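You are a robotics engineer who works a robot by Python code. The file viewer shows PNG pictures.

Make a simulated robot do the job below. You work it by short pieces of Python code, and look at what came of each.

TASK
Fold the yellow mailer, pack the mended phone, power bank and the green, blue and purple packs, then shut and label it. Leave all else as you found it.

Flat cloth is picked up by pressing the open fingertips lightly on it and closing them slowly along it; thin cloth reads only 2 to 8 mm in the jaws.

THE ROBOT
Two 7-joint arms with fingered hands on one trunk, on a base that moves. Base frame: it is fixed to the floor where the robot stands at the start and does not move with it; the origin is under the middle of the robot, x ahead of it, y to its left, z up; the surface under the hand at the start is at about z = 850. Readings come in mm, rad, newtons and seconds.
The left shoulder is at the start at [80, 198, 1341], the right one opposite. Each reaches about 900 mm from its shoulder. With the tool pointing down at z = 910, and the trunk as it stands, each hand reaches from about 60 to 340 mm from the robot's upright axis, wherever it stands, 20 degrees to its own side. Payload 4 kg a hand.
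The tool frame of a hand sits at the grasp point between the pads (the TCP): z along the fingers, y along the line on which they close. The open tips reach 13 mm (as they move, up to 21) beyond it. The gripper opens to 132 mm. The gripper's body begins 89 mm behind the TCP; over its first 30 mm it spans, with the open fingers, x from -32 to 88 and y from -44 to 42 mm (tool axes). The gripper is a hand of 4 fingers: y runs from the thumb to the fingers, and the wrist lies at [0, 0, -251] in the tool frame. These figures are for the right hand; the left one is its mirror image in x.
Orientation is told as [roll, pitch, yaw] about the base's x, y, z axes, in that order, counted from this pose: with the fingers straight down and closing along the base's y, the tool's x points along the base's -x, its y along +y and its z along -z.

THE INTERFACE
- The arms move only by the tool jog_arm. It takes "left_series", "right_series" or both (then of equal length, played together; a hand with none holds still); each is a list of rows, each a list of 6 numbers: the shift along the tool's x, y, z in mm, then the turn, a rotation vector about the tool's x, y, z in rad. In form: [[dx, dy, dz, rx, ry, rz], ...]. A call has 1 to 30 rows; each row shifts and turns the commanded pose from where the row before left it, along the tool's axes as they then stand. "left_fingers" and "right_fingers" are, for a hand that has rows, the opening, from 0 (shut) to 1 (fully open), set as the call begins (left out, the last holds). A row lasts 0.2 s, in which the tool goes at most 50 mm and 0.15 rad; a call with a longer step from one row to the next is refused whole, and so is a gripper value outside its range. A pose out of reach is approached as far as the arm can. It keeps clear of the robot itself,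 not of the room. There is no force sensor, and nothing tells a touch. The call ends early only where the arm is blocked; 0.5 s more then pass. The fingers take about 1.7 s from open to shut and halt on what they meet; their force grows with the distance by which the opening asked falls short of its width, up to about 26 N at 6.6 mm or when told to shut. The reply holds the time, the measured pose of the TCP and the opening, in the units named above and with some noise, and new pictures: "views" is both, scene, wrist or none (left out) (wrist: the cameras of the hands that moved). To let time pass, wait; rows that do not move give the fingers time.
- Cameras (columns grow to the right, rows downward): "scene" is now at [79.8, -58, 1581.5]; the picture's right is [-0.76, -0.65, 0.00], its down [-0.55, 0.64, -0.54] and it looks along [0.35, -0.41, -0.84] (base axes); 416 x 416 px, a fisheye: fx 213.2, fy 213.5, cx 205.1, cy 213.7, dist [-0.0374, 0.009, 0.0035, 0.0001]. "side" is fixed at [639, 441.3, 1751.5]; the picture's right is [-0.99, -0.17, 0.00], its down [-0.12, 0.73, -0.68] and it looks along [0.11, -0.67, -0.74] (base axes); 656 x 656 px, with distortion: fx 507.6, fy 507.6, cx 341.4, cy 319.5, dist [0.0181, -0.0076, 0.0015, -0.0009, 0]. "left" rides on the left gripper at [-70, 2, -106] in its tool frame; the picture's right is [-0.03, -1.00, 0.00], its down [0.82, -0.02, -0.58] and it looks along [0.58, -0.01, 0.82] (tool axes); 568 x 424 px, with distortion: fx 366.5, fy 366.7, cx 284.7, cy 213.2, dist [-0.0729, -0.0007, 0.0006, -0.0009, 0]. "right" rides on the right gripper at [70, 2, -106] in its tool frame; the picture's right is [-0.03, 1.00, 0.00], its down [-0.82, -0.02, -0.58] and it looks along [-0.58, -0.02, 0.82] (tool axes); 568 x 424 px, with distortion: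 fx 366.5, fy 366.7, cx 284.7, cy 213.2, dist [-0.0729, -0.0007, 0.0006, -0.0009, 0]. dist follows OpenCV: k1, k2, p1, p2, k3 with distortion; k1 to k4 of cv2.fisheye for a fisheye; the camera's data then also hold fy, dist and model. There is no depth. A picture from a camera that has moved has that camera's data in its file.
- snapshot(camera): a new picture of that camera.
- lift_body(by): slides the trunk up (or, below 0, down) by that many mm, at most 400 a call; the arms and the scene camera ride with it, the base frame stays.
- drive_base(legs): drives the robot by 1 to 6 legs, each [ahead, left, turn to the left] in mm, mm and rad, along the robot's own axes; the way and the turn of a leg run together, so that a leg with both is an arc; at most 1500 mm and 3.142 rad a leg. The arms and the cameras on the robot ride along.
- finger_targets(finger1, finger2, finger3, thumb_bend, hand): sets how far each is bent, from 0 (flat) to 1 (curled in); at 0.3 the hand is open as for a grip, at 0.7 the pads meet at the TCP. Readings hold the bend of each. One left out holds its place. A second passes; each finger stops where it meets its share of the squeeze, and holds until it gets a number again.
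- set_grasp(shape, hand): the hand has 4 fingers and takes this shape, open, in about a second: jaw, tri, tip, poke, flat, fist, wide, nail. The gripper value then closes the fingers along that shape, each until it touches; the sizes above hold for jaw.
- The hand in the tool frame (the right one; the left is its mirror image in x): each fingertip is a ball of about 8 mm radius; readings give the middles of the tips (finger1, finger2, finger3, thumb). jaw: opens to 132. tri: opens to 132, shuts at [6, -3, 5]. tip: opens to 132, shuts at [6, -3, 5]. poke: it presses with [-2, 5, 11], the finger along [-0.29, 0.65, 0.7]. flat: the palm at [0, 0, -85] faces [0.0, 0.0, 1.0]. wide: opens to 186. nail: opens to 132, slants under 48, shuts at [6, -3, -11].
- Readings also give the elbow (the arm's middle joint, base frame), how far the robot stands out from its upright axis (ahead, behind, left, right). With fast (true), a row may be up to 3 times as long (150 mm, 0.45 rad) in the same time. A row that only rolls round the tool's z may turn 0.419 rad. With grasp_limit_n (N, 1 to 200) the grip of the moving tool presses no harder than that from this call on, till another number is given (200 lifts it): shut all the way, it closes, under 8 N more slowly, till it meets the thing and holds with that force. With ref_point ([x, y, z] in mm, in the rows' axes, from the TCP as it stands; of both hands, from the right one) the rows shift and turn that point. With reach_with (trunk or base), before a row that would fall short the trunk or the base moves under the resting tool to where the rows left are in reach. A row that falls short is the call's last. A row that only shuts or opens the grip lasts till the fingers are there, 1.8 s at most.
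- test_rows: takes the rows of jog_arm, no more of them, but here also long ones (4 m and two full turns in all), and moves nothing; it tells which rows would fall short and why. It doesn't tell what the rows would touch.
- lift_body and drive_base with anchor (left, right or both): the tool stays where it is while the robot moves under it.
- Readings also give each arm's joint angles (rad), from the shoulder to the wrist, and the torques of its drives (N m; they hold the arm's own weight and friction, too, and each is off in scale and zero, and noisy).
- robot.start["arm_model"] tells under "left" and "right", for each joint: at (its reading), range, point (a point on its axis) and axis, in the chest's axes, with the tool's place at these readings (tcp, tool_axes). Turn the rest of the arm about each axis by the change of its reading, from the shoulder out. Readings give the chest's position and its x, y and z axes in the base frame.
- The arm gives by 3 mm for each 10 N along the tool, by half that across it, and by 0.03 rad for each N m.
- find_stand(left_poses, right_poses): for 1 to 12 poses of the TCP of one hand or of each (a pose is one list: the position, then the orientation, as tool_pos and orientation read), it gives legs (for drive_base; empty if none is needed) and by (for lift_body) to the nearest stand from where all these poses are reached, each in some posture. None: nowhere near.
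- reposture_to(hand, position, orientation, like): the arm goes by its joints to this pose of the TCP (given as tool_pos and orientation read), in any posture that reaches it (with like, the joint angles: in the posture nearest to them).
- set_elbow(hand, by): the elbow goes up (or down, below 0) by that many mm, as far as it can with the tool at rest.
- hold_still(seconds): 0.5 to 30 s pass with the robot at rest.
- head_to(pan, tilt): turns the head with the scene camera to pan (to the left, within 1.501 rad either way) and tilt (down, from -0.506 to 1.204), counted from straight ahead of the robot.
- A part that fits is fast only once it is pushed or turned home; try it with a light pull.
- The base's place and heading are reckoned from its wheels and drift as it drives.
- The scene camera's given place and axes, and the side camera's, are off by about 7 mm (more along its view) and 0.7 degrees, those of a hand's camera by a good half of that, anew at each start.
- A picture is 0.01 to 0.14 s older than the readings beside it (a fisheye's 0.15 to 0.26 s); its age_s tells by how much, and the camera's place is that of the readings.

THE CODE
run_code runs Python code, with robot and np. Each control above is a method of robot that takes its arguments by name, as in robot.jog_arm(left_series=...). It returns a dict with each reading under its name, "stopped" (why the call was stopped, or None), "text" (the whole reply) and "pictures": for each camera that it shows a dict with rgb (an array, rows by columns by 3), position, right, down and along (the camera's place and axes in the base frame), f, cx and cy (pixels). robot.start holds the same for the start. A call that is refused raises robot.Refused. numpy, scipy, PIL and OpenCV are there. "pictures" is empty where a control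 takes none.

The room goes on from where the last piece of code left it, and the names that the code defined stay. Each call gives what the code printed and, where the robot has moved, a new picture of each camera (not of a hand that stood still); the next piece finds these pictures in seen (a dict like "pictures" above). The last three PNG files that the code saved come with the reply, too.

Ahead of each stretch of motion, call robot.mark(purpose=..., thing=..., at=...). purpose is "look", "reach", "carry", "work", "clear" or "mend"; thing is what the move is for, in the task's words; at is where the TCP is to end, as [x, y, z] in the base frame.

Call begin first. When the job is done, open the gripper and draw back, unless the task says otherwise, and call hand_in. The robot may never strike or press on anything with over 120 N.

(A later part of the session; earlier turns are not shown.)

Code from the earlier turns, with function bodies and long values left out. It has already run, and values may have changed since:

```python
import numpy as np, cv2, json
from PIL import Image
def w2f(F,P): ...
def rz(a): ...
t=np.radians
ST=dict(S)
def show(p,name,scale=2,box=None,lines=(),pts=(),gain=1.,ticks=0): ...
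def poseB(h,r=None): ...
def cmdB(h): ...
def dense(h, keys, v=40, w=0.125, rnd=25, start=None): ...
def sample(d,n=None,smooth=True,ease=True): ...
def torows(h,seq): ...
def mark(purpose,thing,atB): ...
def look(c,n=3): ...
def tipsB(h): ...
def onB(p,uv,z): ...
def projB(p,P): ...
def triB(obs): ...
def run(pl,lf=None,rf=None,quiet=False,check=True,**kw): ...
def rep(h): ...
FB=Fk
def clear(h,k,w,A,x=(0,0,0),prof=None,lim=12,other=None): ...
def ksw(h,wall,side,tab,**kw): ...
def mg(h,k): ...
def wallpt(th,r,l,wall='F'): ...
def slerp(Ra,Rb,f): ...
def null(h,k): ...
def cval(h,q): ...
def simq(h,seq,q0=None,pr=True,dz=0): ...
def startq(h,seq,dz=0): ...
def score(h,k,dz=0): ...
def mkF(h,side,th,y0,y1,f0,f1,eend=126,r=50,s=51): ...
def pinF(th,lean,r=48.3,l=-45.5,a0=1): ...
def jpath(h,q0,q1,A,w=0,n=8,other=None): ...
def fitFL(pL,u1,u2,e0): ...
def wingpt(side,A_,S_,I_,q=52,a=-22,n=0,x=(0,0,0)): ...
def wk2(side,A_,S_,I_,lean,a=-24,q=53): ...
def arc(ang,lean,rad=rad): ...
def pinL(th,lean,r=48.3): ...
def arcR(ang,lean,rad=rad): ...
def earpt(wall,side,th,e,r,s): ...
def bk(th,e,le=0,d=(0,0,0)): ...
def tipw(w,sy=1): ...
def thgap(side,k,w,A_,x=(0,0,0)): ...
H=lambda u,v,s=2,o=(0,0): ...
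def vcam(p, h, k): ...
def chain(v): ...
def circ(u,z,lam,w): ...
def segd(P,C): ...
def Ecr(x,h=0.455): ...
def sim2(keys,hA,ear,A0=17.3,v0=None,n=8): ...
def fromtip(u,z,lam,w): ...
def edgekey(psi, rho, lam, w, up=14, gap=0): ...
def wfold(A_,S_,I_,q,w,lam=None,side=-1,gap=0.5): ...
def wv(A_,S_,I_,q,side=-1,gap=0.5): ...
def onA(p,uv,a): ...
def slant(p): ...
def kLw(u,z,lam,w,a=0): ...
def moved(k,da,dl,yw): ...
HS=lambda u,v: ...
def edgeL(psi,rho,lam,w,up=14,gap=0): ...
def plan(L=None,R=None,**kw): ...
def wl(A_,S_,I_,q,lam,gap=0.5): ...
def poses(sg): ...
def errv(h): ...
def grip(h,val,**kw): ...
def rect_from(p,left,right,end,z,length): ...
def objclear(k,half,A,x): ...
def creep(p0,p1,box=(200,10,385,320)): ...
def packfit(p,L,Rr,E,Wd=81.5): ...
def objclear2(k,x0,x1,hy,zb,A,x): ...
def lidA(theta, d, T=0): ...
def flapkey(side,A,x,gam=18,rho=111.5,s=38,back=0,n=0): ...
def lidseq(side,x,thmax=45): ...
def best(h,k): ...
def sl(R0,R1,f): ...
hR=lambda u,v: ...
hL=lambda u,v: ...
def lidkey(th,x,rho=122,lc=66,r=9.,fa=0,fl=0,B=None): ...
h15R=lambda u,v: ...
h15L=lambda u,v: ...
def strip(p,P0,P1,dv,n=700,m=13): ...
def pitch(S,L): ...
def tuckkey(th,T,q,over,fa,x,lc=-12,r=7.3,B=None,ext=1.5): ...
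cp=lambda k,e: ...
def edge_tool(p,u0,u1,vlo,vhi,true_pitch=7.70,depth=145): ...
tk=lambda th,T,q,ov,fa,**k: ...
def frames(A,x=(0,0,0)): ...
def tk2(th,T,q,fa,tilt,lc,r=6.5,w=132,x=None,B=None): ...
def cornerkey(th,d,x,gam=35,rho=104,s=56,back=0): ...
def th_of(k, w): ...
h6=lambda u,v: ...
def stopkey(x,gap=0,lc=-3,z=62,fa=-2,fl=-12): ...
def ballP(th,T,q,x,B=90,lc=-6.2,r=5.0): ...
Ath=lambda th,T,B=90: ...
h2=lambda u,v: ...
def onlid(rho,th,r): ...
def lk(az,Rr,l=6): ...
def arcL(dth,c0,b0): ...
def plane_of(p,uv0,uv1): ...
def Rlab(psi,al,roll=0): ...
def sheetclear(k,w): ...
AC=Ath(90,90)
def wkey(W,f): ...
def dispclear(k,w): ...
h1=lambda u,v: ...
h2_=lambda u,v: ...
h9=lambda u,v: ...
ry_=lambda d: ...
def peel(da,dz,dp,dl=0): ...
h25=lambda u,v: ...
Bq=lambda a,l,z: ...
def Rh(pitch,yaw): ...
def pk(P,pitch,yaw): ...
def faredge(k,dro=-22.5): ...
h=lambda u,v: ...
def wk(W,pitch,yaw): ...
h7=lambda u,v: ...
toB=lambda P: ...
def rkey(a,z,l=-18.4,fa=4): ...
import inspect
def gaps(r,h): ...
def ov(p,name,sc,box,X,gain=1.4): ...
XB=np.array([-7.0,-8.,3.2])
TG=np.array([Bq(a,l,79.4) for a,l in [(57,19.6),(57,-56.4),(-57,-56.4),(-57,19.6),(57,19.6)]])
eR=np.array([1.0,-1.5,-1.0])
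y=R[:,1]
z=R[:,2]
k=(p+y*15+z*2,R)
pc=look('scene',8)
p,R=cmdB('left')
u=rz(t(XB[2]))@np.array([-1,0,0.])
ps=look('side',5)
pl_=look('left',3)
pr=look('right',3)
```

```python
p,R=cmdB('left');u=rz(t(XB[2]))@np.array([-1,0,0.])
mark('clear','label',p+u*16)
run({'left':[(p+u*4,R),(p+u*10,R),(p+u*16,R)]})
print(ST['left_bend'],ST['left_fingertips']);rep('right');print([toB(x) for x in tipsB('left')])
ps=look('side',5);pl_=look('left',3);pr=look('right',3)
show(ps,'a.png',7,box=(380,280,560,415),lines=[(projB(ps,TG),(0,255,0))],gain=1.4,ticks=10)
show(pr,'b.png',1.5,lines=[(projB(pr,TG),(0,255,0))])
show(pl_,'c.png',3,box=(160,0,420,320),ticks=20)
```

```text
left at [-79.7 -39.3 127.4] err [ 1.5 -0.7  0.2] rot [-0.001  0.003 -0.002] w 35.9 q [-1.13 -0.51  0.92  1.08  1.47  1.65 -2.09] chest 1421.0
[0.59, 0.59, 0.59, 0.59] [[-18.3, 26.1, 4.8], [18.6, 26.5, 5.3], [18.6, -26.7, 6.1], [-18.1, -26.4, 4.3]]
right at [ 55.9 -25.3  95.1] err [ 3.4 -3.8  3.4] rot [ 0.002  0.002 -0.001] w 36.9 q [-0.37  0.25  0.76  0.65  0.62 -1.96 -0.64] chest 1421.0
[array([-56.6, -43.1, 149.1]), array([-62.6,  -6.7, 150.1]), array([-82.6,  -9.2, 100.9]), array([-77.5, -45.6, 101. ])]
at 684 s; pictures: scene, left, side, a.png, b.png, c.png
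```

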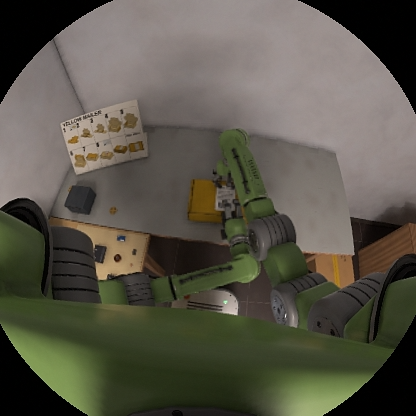

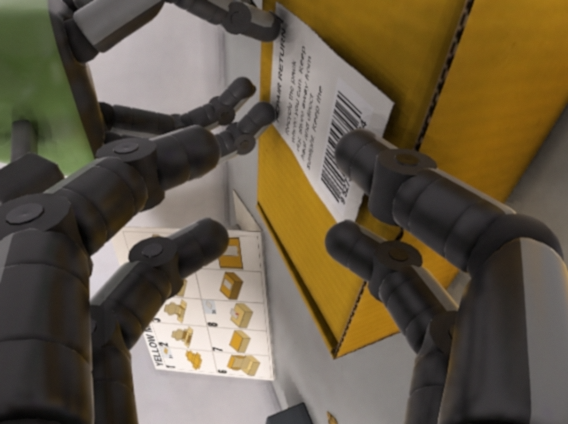

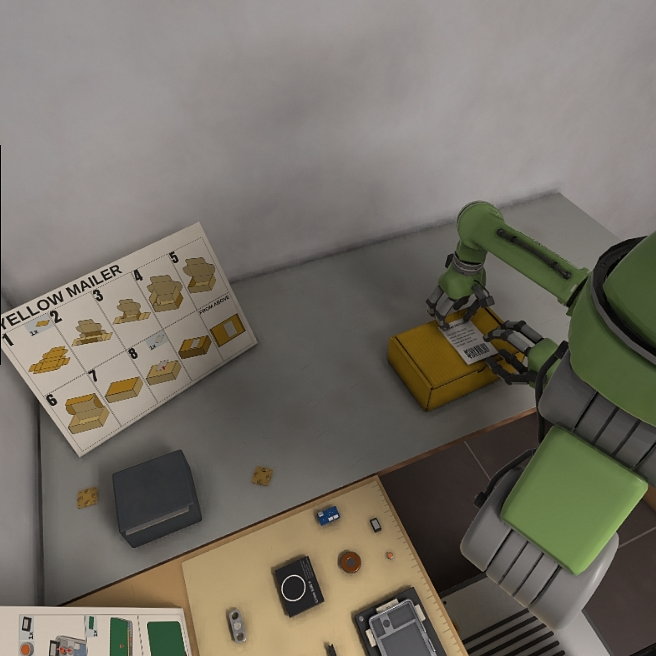

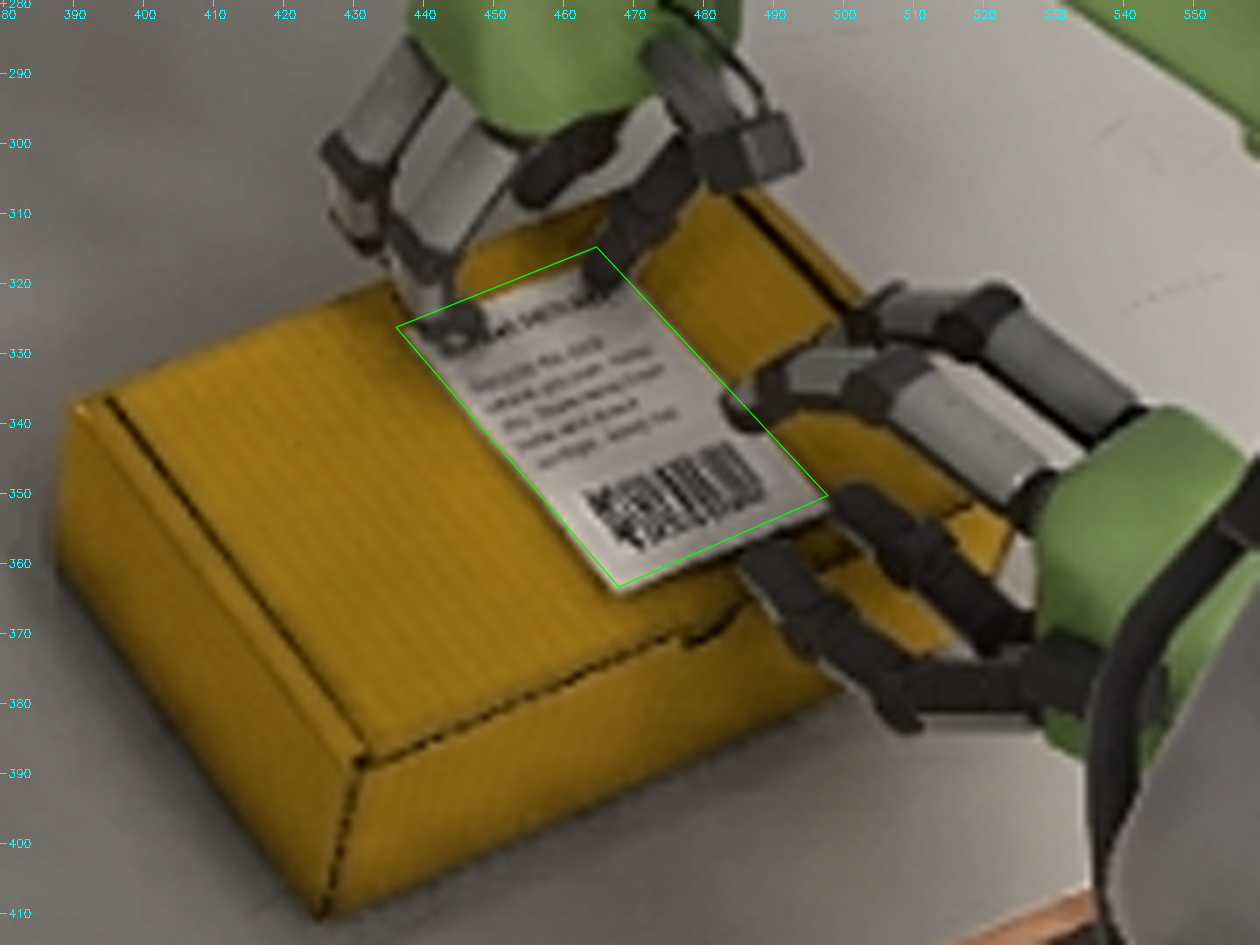

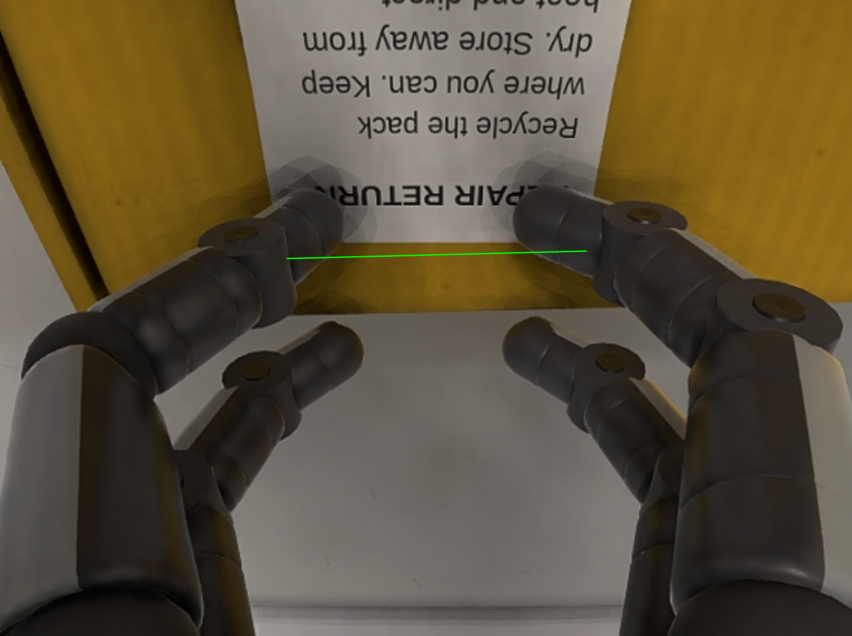

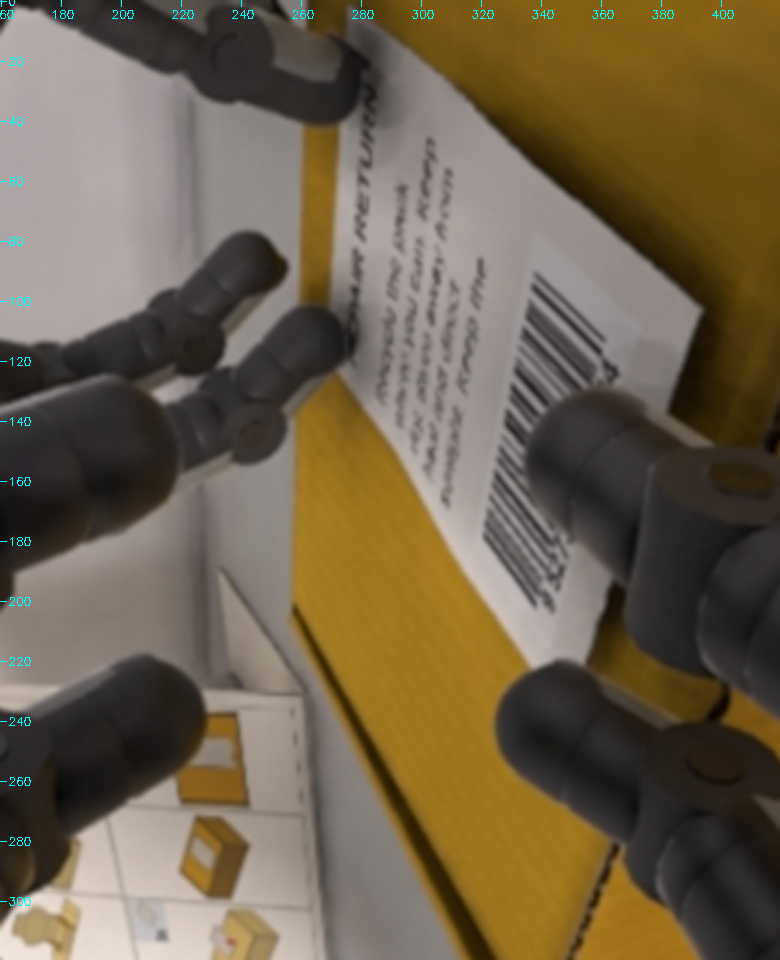

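```python
p,R=cmdB('left')
def pkey(a,z,l=-17.5): return rkey(a,z,l=l,fa=0)
for P,yw in [((-135,130,175),-25),((-130,140,165),-50),((-125,130,150),-65)]:
    kL=[(p+np.array([-18,6,8.]),R),(np.array(P,float),rz(t(yw))@R)]
    pl=plan(L=kL,v=30)
    tx=robot.test_rows(left_series=torows('left',pl['left']))['text']
    print(P,yw,len(pl['left']),tx[:300])
    print('  ',[clear('left',k,36,AC,XB,other=(poseB('right'),36)) for k in pl['left'][::2]])
    print('  R',clear('right',pkey(-53,88),42,AC,XB,lim=0,other=(kL[-1],36)))
seq=[cp(pkey(a,z),eR) for a,z in [(42,100),(11,100),(11,83),(11,100),(-53,100),(-53,83),(-53,200)]]
pl=plan(R=seq,v=30,smooth=False)
print(robot.test_rows(right_series=torows('right',pl['right'][:30]))['text'][:300])
print(simq('right',seq))
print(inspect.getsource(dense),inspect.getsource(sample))
```

```text
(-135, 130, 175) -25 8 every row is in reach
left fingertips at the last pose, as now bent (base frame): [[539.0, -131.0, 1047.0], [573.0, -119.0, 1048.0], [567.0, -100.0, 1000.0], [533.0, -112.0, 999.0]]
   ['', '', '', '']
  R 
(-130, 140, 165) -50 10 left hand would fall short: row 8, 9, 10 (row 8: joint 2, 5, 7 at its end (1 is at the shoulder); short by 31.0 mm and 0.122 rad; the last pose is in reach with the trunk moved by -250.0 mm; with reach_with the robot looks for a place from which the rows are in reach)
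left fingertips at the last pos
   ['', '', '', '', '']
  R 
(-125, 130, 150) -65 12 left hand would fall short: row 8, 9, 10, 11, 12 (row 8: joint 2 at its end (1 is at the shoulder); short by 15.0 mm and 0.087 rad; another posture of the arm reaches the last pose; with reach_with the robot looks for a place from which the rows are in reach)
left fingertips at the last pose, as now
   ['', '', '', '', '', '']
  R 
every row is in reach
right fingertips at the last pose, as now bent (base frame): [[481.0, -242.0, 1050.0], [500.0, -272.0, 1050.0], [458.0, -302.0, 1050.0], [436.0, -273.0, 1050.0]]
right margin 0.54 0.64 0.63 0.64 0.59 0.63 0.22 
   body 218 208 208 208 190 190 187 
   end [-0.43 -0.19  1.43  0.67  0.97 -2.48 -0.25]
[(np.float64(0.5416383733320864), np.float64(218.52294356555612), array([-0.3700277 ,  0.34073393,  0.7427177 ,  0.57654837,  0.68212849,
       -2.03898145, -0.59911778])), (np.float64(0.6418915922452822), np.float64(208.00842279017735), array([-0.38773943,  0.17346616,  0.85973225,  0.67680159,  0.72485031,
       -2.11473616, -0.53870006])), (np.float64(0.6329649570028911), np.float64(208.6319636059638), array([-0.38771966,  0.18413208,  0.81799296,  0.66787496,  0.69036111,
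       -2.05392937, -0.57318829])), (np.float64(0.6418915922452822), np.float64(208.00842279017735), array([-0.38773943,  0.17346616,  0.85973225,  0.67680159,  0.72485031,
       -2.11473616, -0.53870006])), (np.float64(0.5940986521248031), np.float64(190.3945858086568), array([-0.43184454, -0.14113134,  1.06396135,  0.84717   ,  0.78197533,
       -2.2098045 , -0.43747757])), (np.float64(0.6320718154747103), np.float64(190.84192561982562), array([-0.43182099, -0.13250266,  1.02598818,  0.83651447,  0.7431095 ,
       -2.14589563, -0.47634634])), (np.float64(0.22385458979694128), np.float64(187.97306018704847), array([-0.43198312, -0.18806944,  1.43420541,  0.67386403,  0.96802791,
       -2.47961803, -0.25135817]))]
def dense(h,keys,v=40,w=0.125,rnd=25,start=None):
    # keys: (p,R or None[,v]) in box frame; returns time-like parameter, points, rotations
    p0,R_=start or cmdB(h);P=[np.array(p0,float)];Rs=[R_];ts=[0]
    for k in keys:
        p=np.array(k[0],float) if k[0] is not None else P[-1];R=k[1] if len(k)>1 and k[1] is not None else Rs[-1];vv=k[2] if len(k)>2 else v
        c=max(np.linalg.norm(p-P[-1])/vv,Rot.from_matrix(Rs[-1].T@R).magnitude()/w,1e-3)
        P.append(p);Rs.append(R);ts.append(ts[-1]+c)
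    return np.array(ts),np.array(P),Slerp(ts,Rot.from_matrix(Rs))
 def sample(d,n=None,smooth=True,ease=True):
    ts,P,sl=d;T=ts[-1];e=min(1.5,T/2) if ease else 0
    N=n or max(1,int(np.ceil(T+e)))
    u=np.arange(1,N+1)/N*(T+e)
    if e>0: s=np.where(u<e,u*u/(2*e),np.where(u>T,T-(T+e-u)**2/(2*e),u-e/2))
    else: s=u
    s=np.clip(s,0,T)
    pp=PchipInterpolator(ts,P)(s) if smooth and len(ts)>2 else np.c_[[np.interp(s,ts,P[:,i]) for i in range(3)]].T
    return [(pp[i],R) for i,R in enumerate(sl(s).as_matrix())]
at 684 s; pictures: scene, side
```

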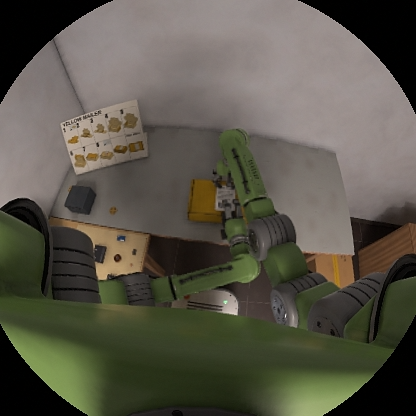

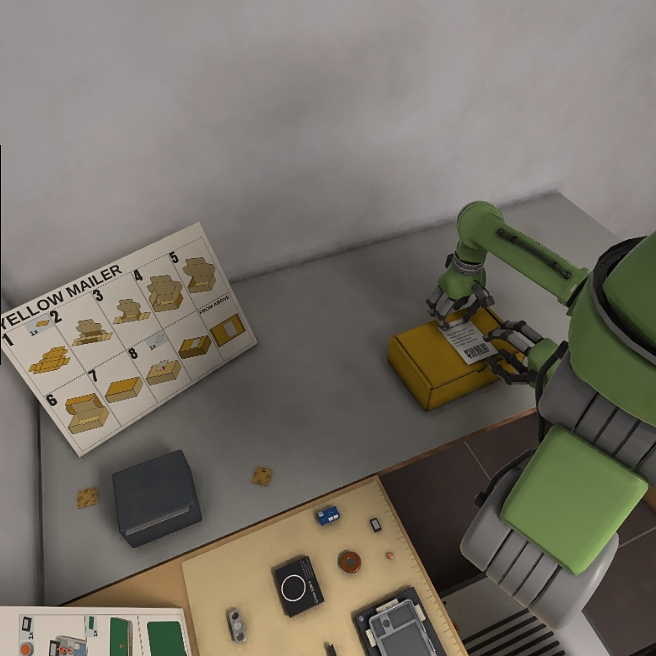

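```python
p,R=cmdB('left')
print('elbow',w2f(FB,np.array(ST['left_elbow'])))
kL=[(p+np.array([-16,6,10.]),R),(np.array([-115,165,200.]),rz(t(-15))@R)]
mark('clear','label',kL[-1][0])
run(plan(L=kL,v=32))
print('elbow',w2f(FB,np.array(ST['left_elbow'])))
eR=np.array([1.2,-2.0,-1.0])
k0=cp(rkey(42,99,fa=3),eR);k1=cp(pkey(12,101),eR)
mark('work','label',cp(pkey(12,83),eR)[0])
run(plan(R=[k0,k1],v=14),rf=42/132,grasp_limit_n=200)
print([toB(x) for x in tipsB('right')])
ps=look('side',5);pl_=look('left',3);pr=look('right',3)
show(ps,'a.png',7,box=(380,280,560,415),gain=1.4,ticks=10)
show(pr,'b.png',2,lines=[(projB(pr,TG),(0,255,0))])
```

```text
elbow [-424.95163533  179.23192951  285.8       ]
left at [-113.4  162.5  201.9] err [ 1.6 -2.5  1.9] rot [-0.001  0.001  0.   ] w 35.9 q [-0.3  -1.14  0.58  2.12  2.36  0.58 -2.62] chest 1419.0
elbow [-637.77922952  262.19616973  338.        ]
right at [ 24.  -23.3 106.7] err [ 1.3 -1.5 -0.3] rot [-0.002 -0.001 -0.004] w 42.8 q [-0.38  0.16  0.92  0.62  0.71 -2.1  -0.55] chest 1419.2
[array([ 12.4,  13.6, 101.8]), array([ 48.4,  12. , 101.5]), array([ 48.3, -46.8, 101.2]), array([ 11. , -46.5, 101.9])]
at 688 s; pictures: scene, right, left, side, a.png, b.png
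```

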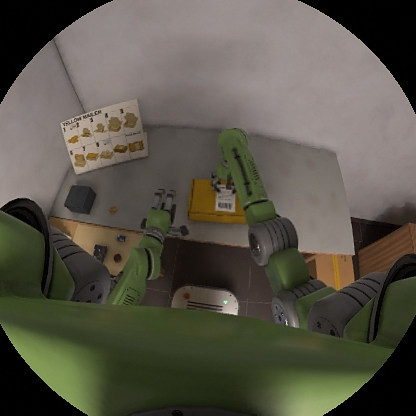

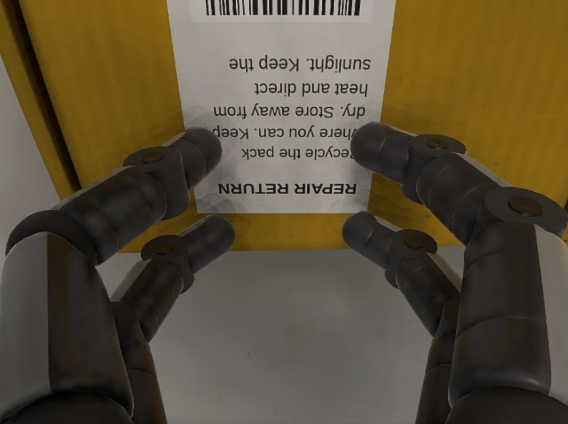

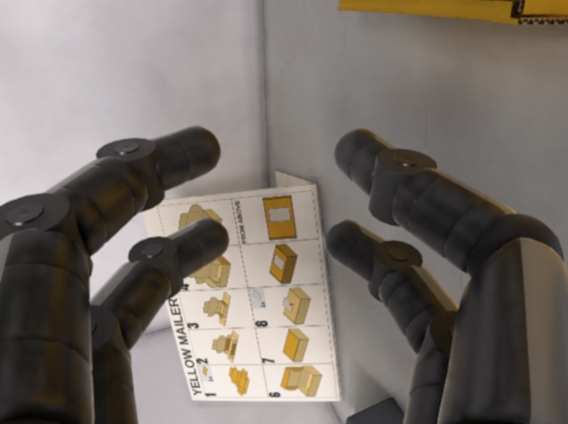

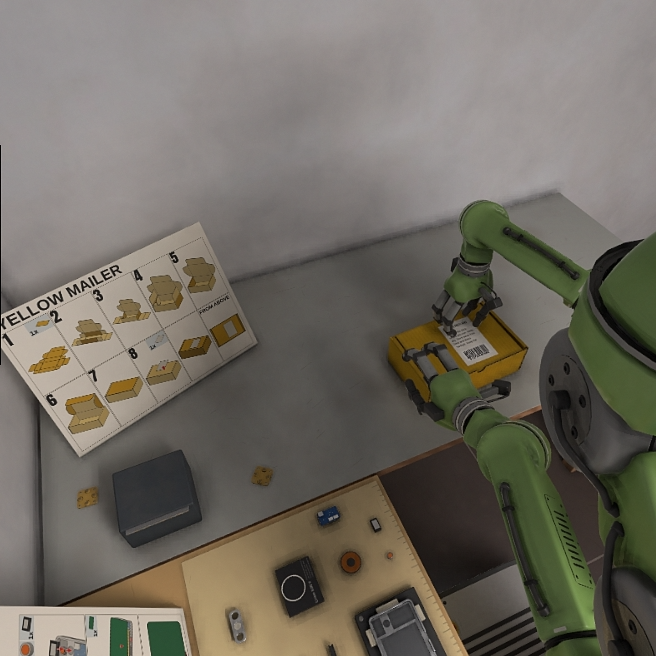

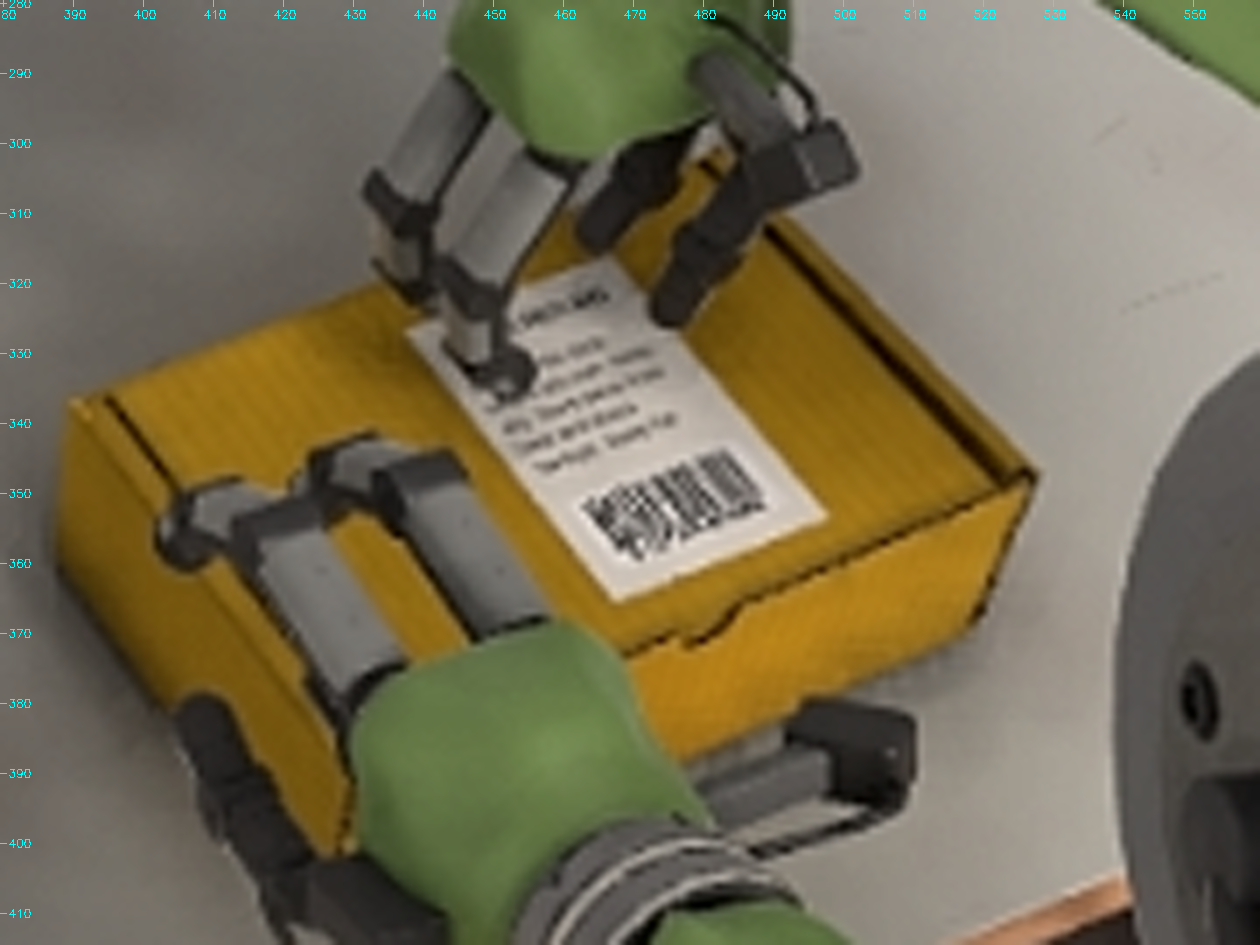

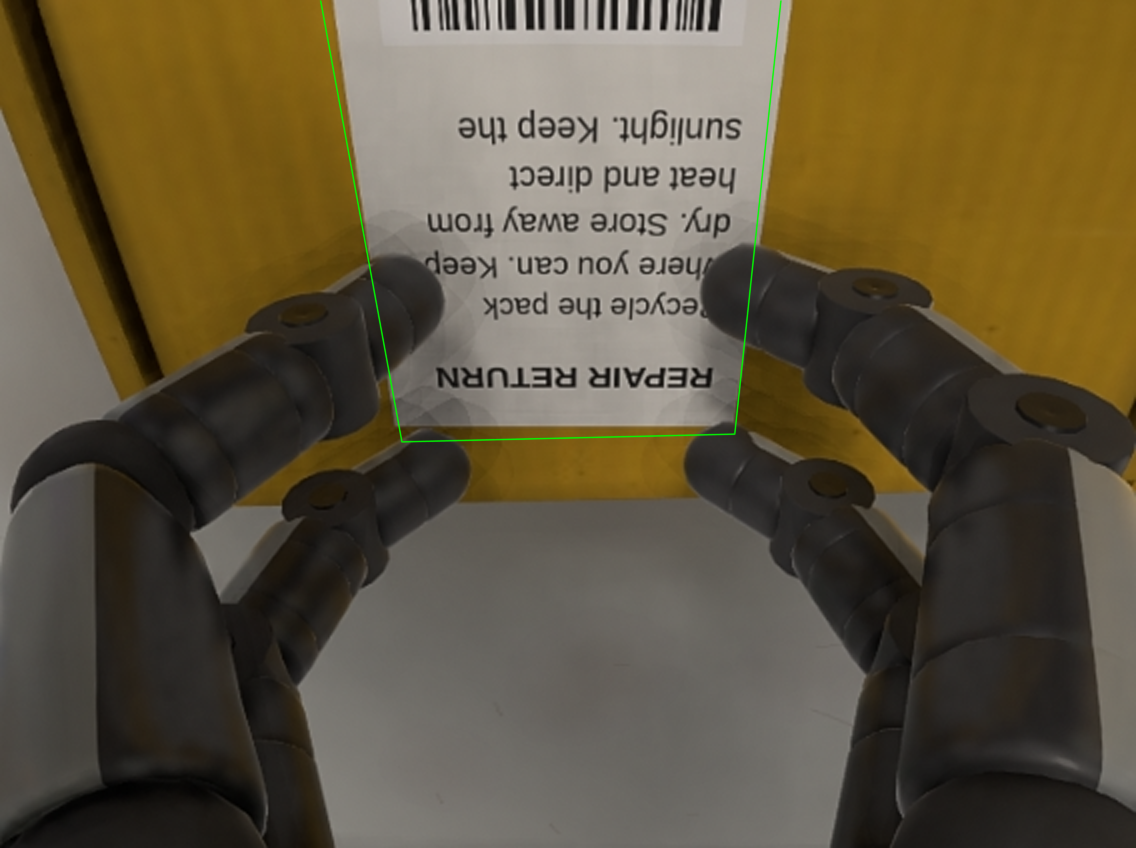

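```python
print(ST['time']);rep('left');rep('right')
print([toB(x) for x in tipsB('right')])
ps=look('side',5);pr=look('right',3)
print('side',[toB(onB(ps,uv,79.6)[0]) for uv in [(437.6,326.8),(466.3,316.5),(497.3,353.2),(467.8,365.5)]])
print('right',[toB(onB(pr,uv,79.6)[0]) for uv in [(197,213),(371,213),(166,1),(396,1)]])
show(ps,'a.png',7,box=(380,280,560,415),gain=1.4,ticks=10,lines=[(projB(ps,TG),(0,255,0))])
show(pr,'b.png',2,lines=[(projB(pr,TG),(0,255,0))])
```

```text
687.6
left at [-112.4  164.8  201.1] err [ 2.6 -0.2  1.1] rot [-0.003  0.004  0.003] w 35.9 q [-0.3  -1.14  0.58  2.12  2.36  0.58 -2.62] chest 1419.2
right at [ 24.  -23.3 106.7] err [ 1.3 -1.5 -0.3] rot [-0.002 -0.001 -0.004] w 42.8 q [-0.38  0.16  0.92  0.62  0.71 -2.1  -0.55] chest 1419.2
[array([ 12.4,  13.6, 101.8]), array([ 48.4,  12. , 101.5]), array([ 48.3, -46.8, 101.2]), array([ 11. , -46.5, 101.9])]
side [array([54.1, 17.7, 79.6]), array([ 51. , -56.2,  79.6]), array([-62.8, -50.4,  79.6]), array([-61.5,  23.2,  79.6])]
right [array([ 52.6, -57.2,  79.6]), array([54.9, 21.2, 79.6]), array([-32.1, -54. ,  79.6]), array([-30. ,  21.1,  79.6])]
at 688 s; pictures: a.png, b.png
```

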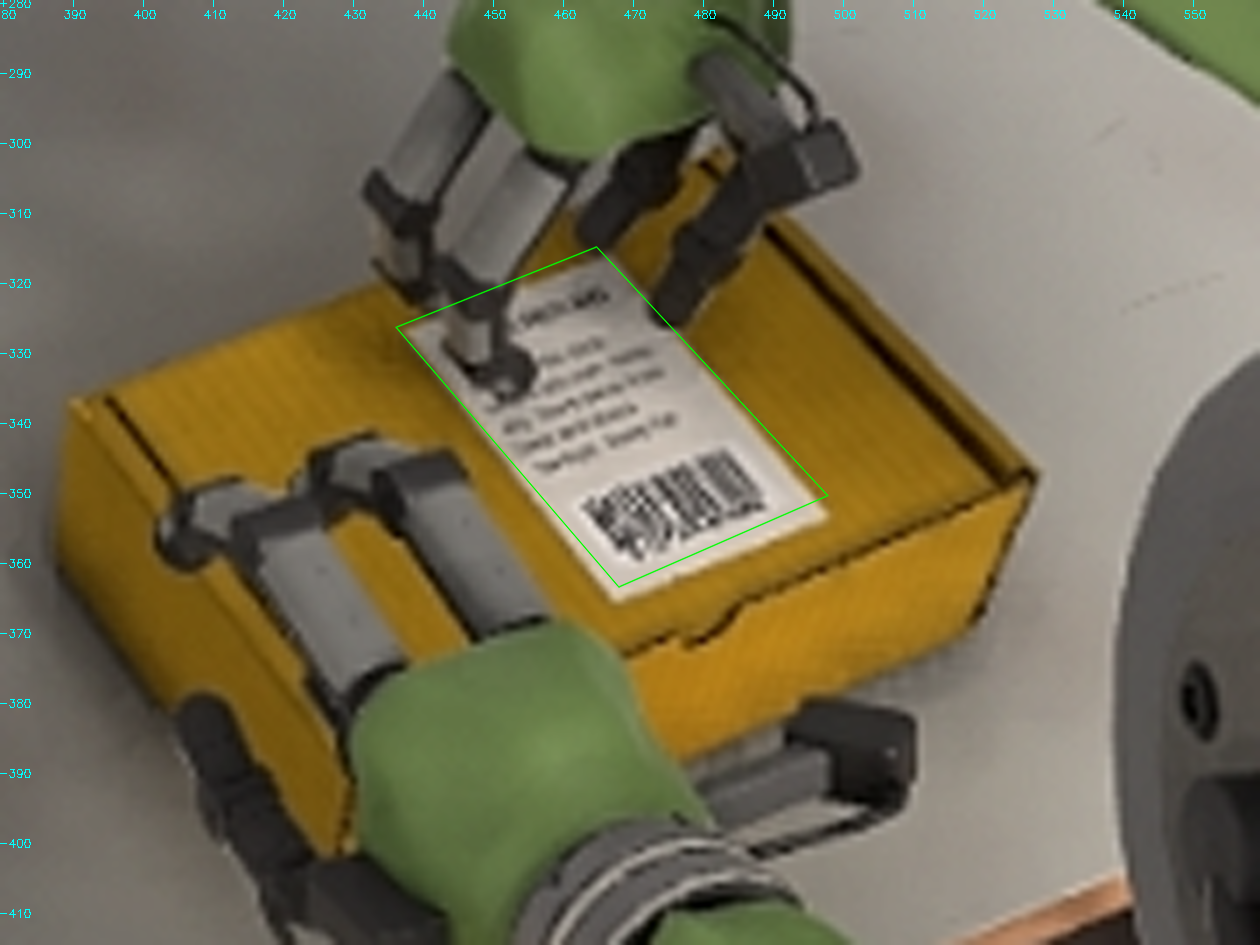

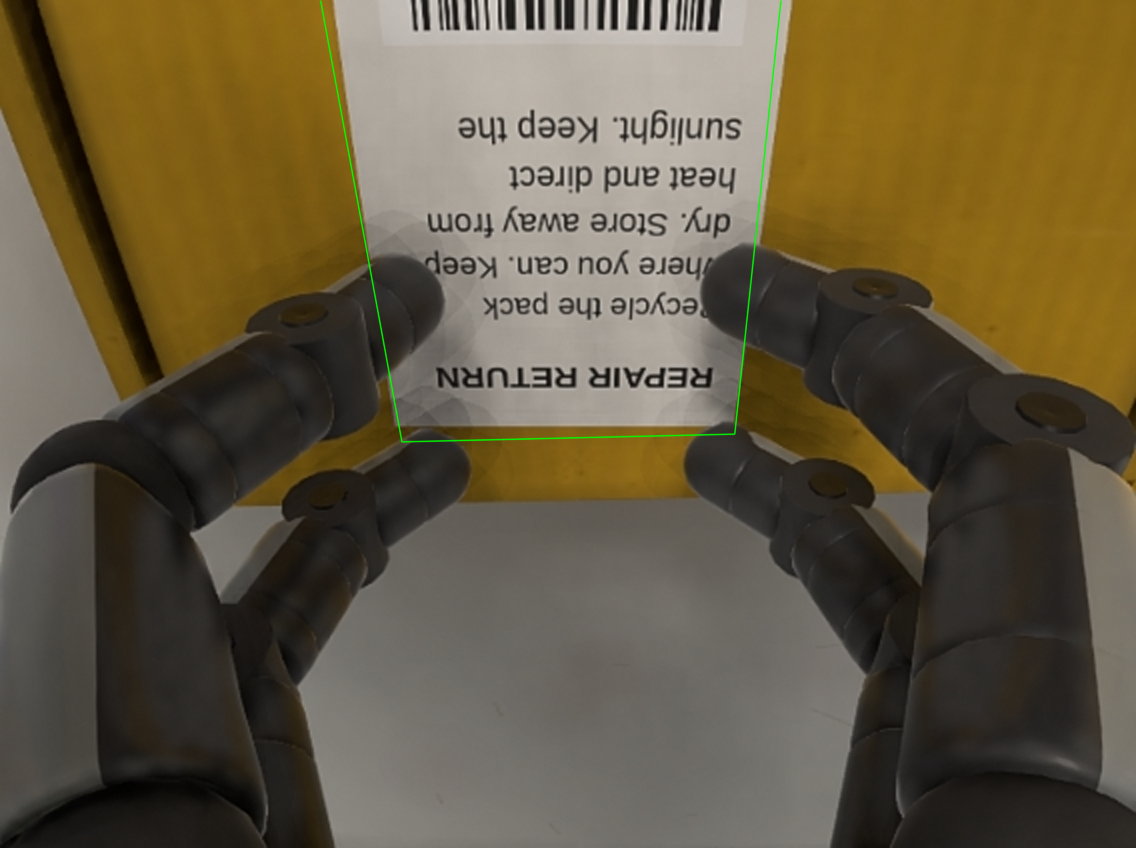

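```python
eR=np.array([1.2,-1.5,-0.7])
def dab(a,l,zp=82.5,zh=100,first=False,hold=2):
    return [cp(pkey(a,z,l),eR) for z in ([92,86,zp]+[zp]*hold)]
def hop(a0,l0,a1,l1,zh=100):
    n=max(2,int(np.ceil(abs(a1-a0)/22)));o=[cp(pkey(a0,93,l0),eR)]
    for i in range(1,n+1):
        f=i/n;f=f*f*(3-2*f) if n>2 else f
        o.append(cp(pkey(a0+(a1-a0)*f,zh if i<n else zh-2,l0+(l1-l0)*f),eR))
    return o
mark('work','label',dab(10,-17.8)[-1][0])
run({'right':[cp(pkey(10.5,98,-17.8),eR)]+dab(10,-17.8)})
print([toB(x) for x in tipsB('right')])
pr0=look('right',3)
mark('work','label',dab(-53,-16)[-1][0])
run({'right':hop(10,-17.8,-53,-16)+dab(-53,-16)})
print([toB(x) for x in tipsB('right')])
ps=look('side',5);pr=look('right',3)
show(ps,'a.png',7,box=(380,280,560,415),gain=1.4,ticks=10)
im=np.hstack([show(pr0,None,1.5),show(pr,None,1.5)]);Image.fromarray(im).save('b.png')
```

```text
right at [ 20.6 -24.3  94. ] err [-0.2 -1.6  5.8] rot [-0.001 -0.012 -0.001] w 43.3 q [-0.38  0.15  0.88  0.64  0.68 -2.05 -0.58] chest 1419.8
[array([ 9.3, 11.1, 88.5]), array([44.8, 11.3, 89. ]), array([ 45. , -47.5,  88.7]), array([  7.7, -47.4,  89. ])]
right at [-40.8 -25.4  92.3] err [ 1.5 -1.   4.1] rot [-0.002 -0.007 -0.003] w 43.1 q [-0.44 -0.15  1.09  0.78  0.73 -2.13 -0.48] chest 1419.1
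[array([-52. ,  13.5,  86.9]), array([-16.5,  13.6,  87.2]), array([-16.7, -45.5,  87.5]), array([-53.7, -45. ,  87.4])]
at 691 s; pictures: scene, right, side, a.png, b.png
```

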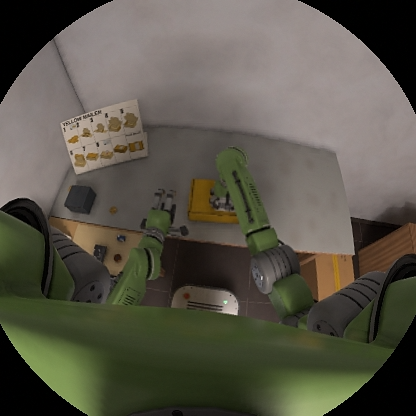

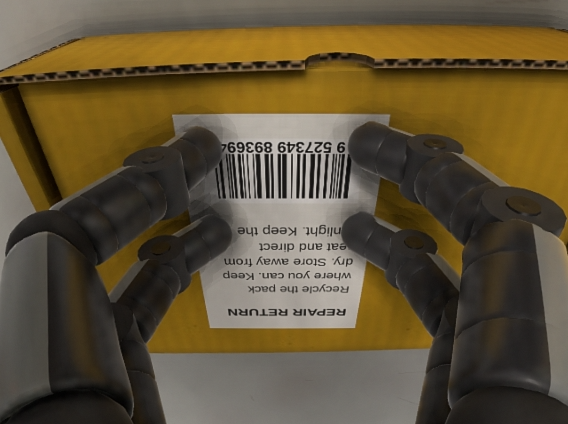

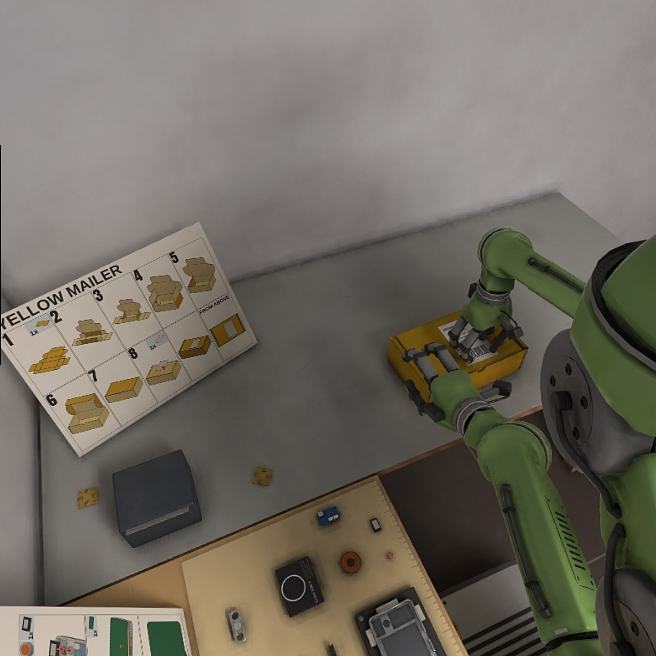

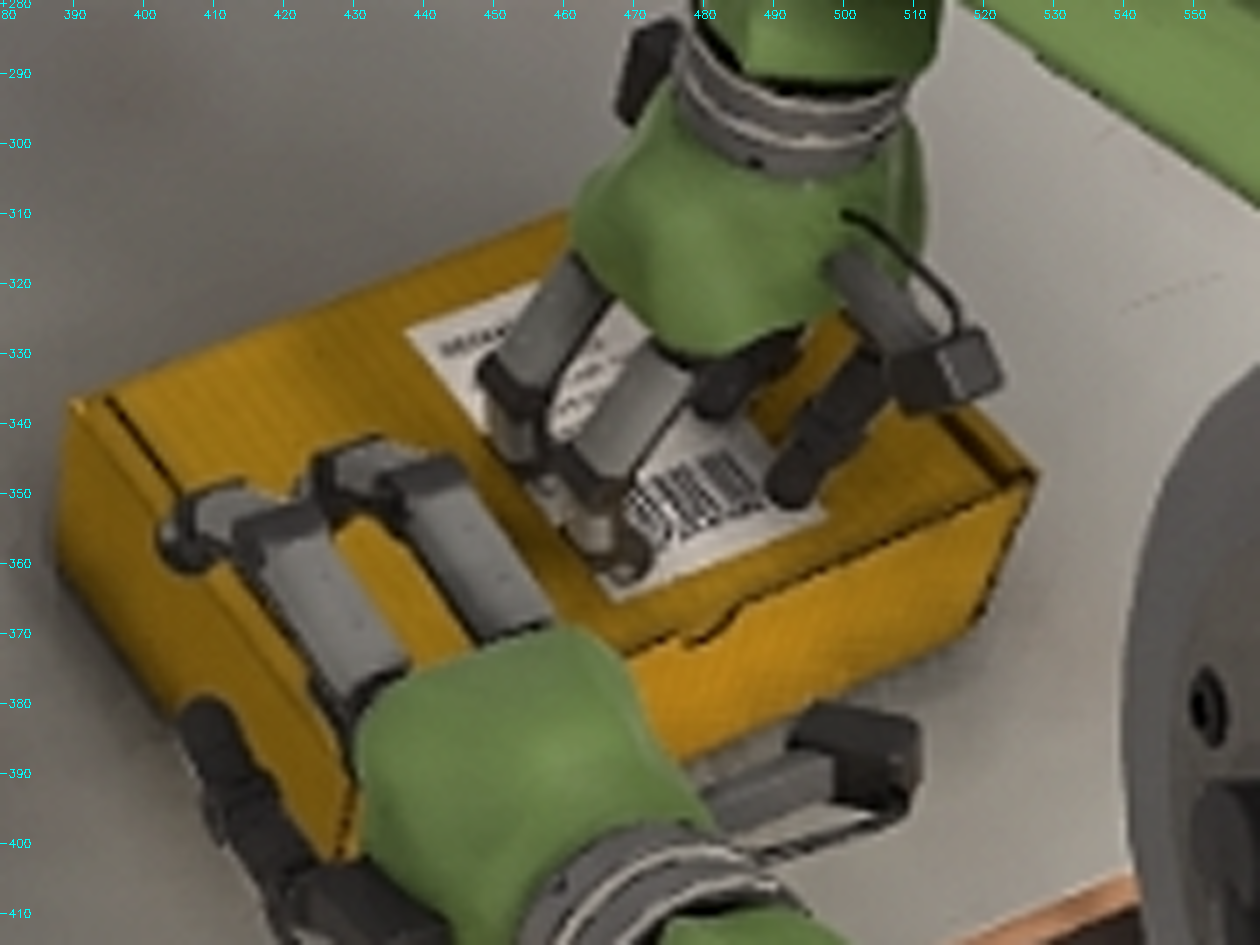

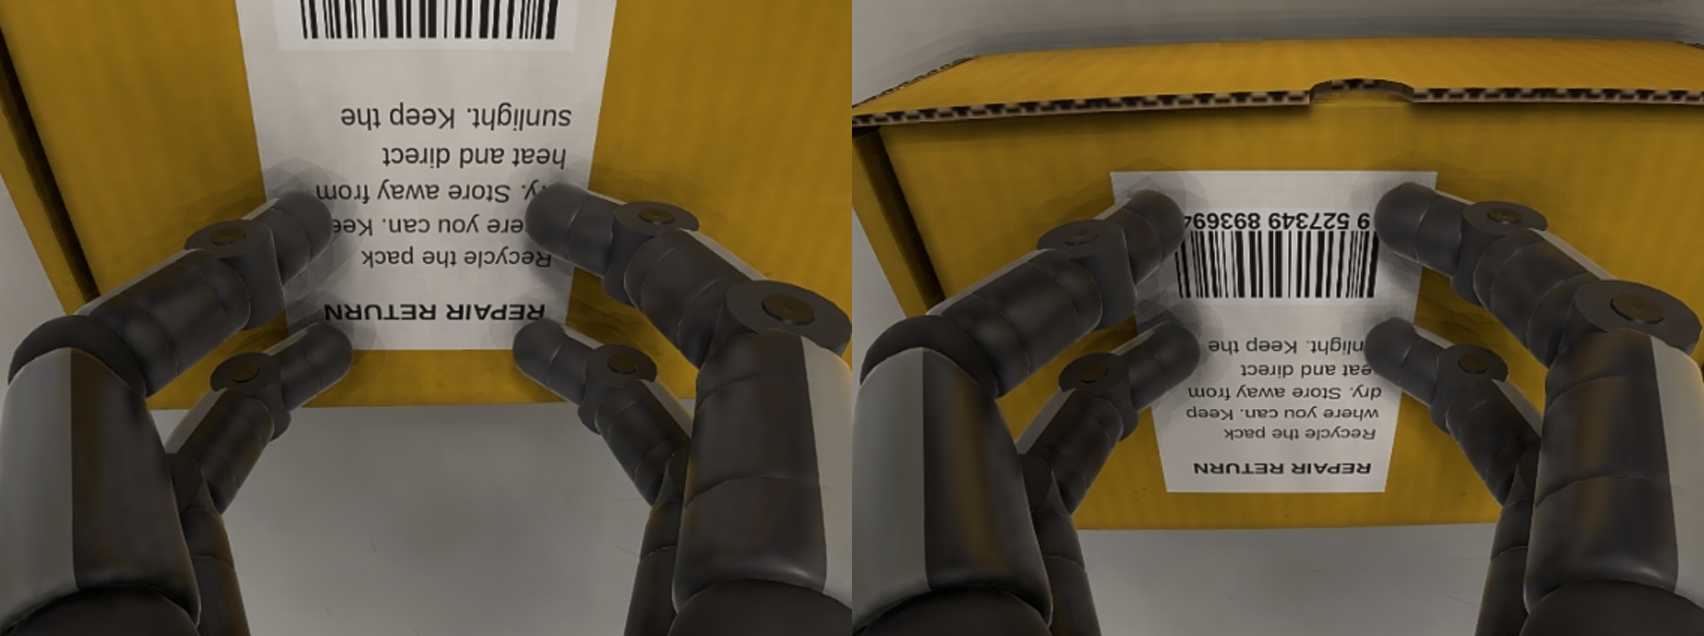

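```python
mark('work','label',dab(-50,-16)[-1][0])
run({'right':[cp(pkey(-53,92,-16),eR),cp(pkey(-52,101,-16),eR)]},quiet=True)
run({'right':[cp(pkey(-51,101,-16),eR),cp(pkey(-50,99,-16),eR),cp(pkey(-50,96,-16),eR)]+dab(-50,-16,zp=82)},rf=6/132)
print([toB(x) for x in tipsB('right')])
pr0=look('right',3)
mark('work','label',dab(7,-17.8)[-1][0])
run({'right':hop(-50,-16,7,-17.8)+dab(7,-17.8,zp=83)})
print([toB(x) for x in tipsB('right')])
ps=look('side',5);pr=look('right',3)
show(ps,'a.png',7,box=(380,280,560,415),gain=1.4,ticks=10)
im=np.hstack([show(pr0,None,1.5),show(pr,None,1.5)]);Image.fromarray(im).save('b.png')
```

```text
right at [-37.7 -25.2  90.5] err [ 1.6 -0.9  2.8] rot [-0.003 -0.005 -0.002] w 5.4 q [-0.43 -0.14  1.08  0.78  0.72 -2.12 -0.49] chest 1419.1
[array([-50.2,  -6.6,  86.7]), array([-13.3,  -8. ,  86.8]), array([-14. , -23.4,  86.6]), array([-49.8, -25.3,  85.2])]
right at [ 19.4 -24.8  94.1] err [ 1.6 -2.   5.4] rot [ 0.    -0.008  0.001] w 5.0 q [-0.39  0.14  0.92  0.62  0.68 -2.04 -0.58] chest 1418.1
[array([ 7.1, -7.1, 88. ]), array([44.1, -7.2, 89.3]), array([ 43.9, -29.2,  88.7]), array([  6.7, -29.9,  88.8])]
at 696 s; pictures: scene, right, side, a.png, b.png
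```

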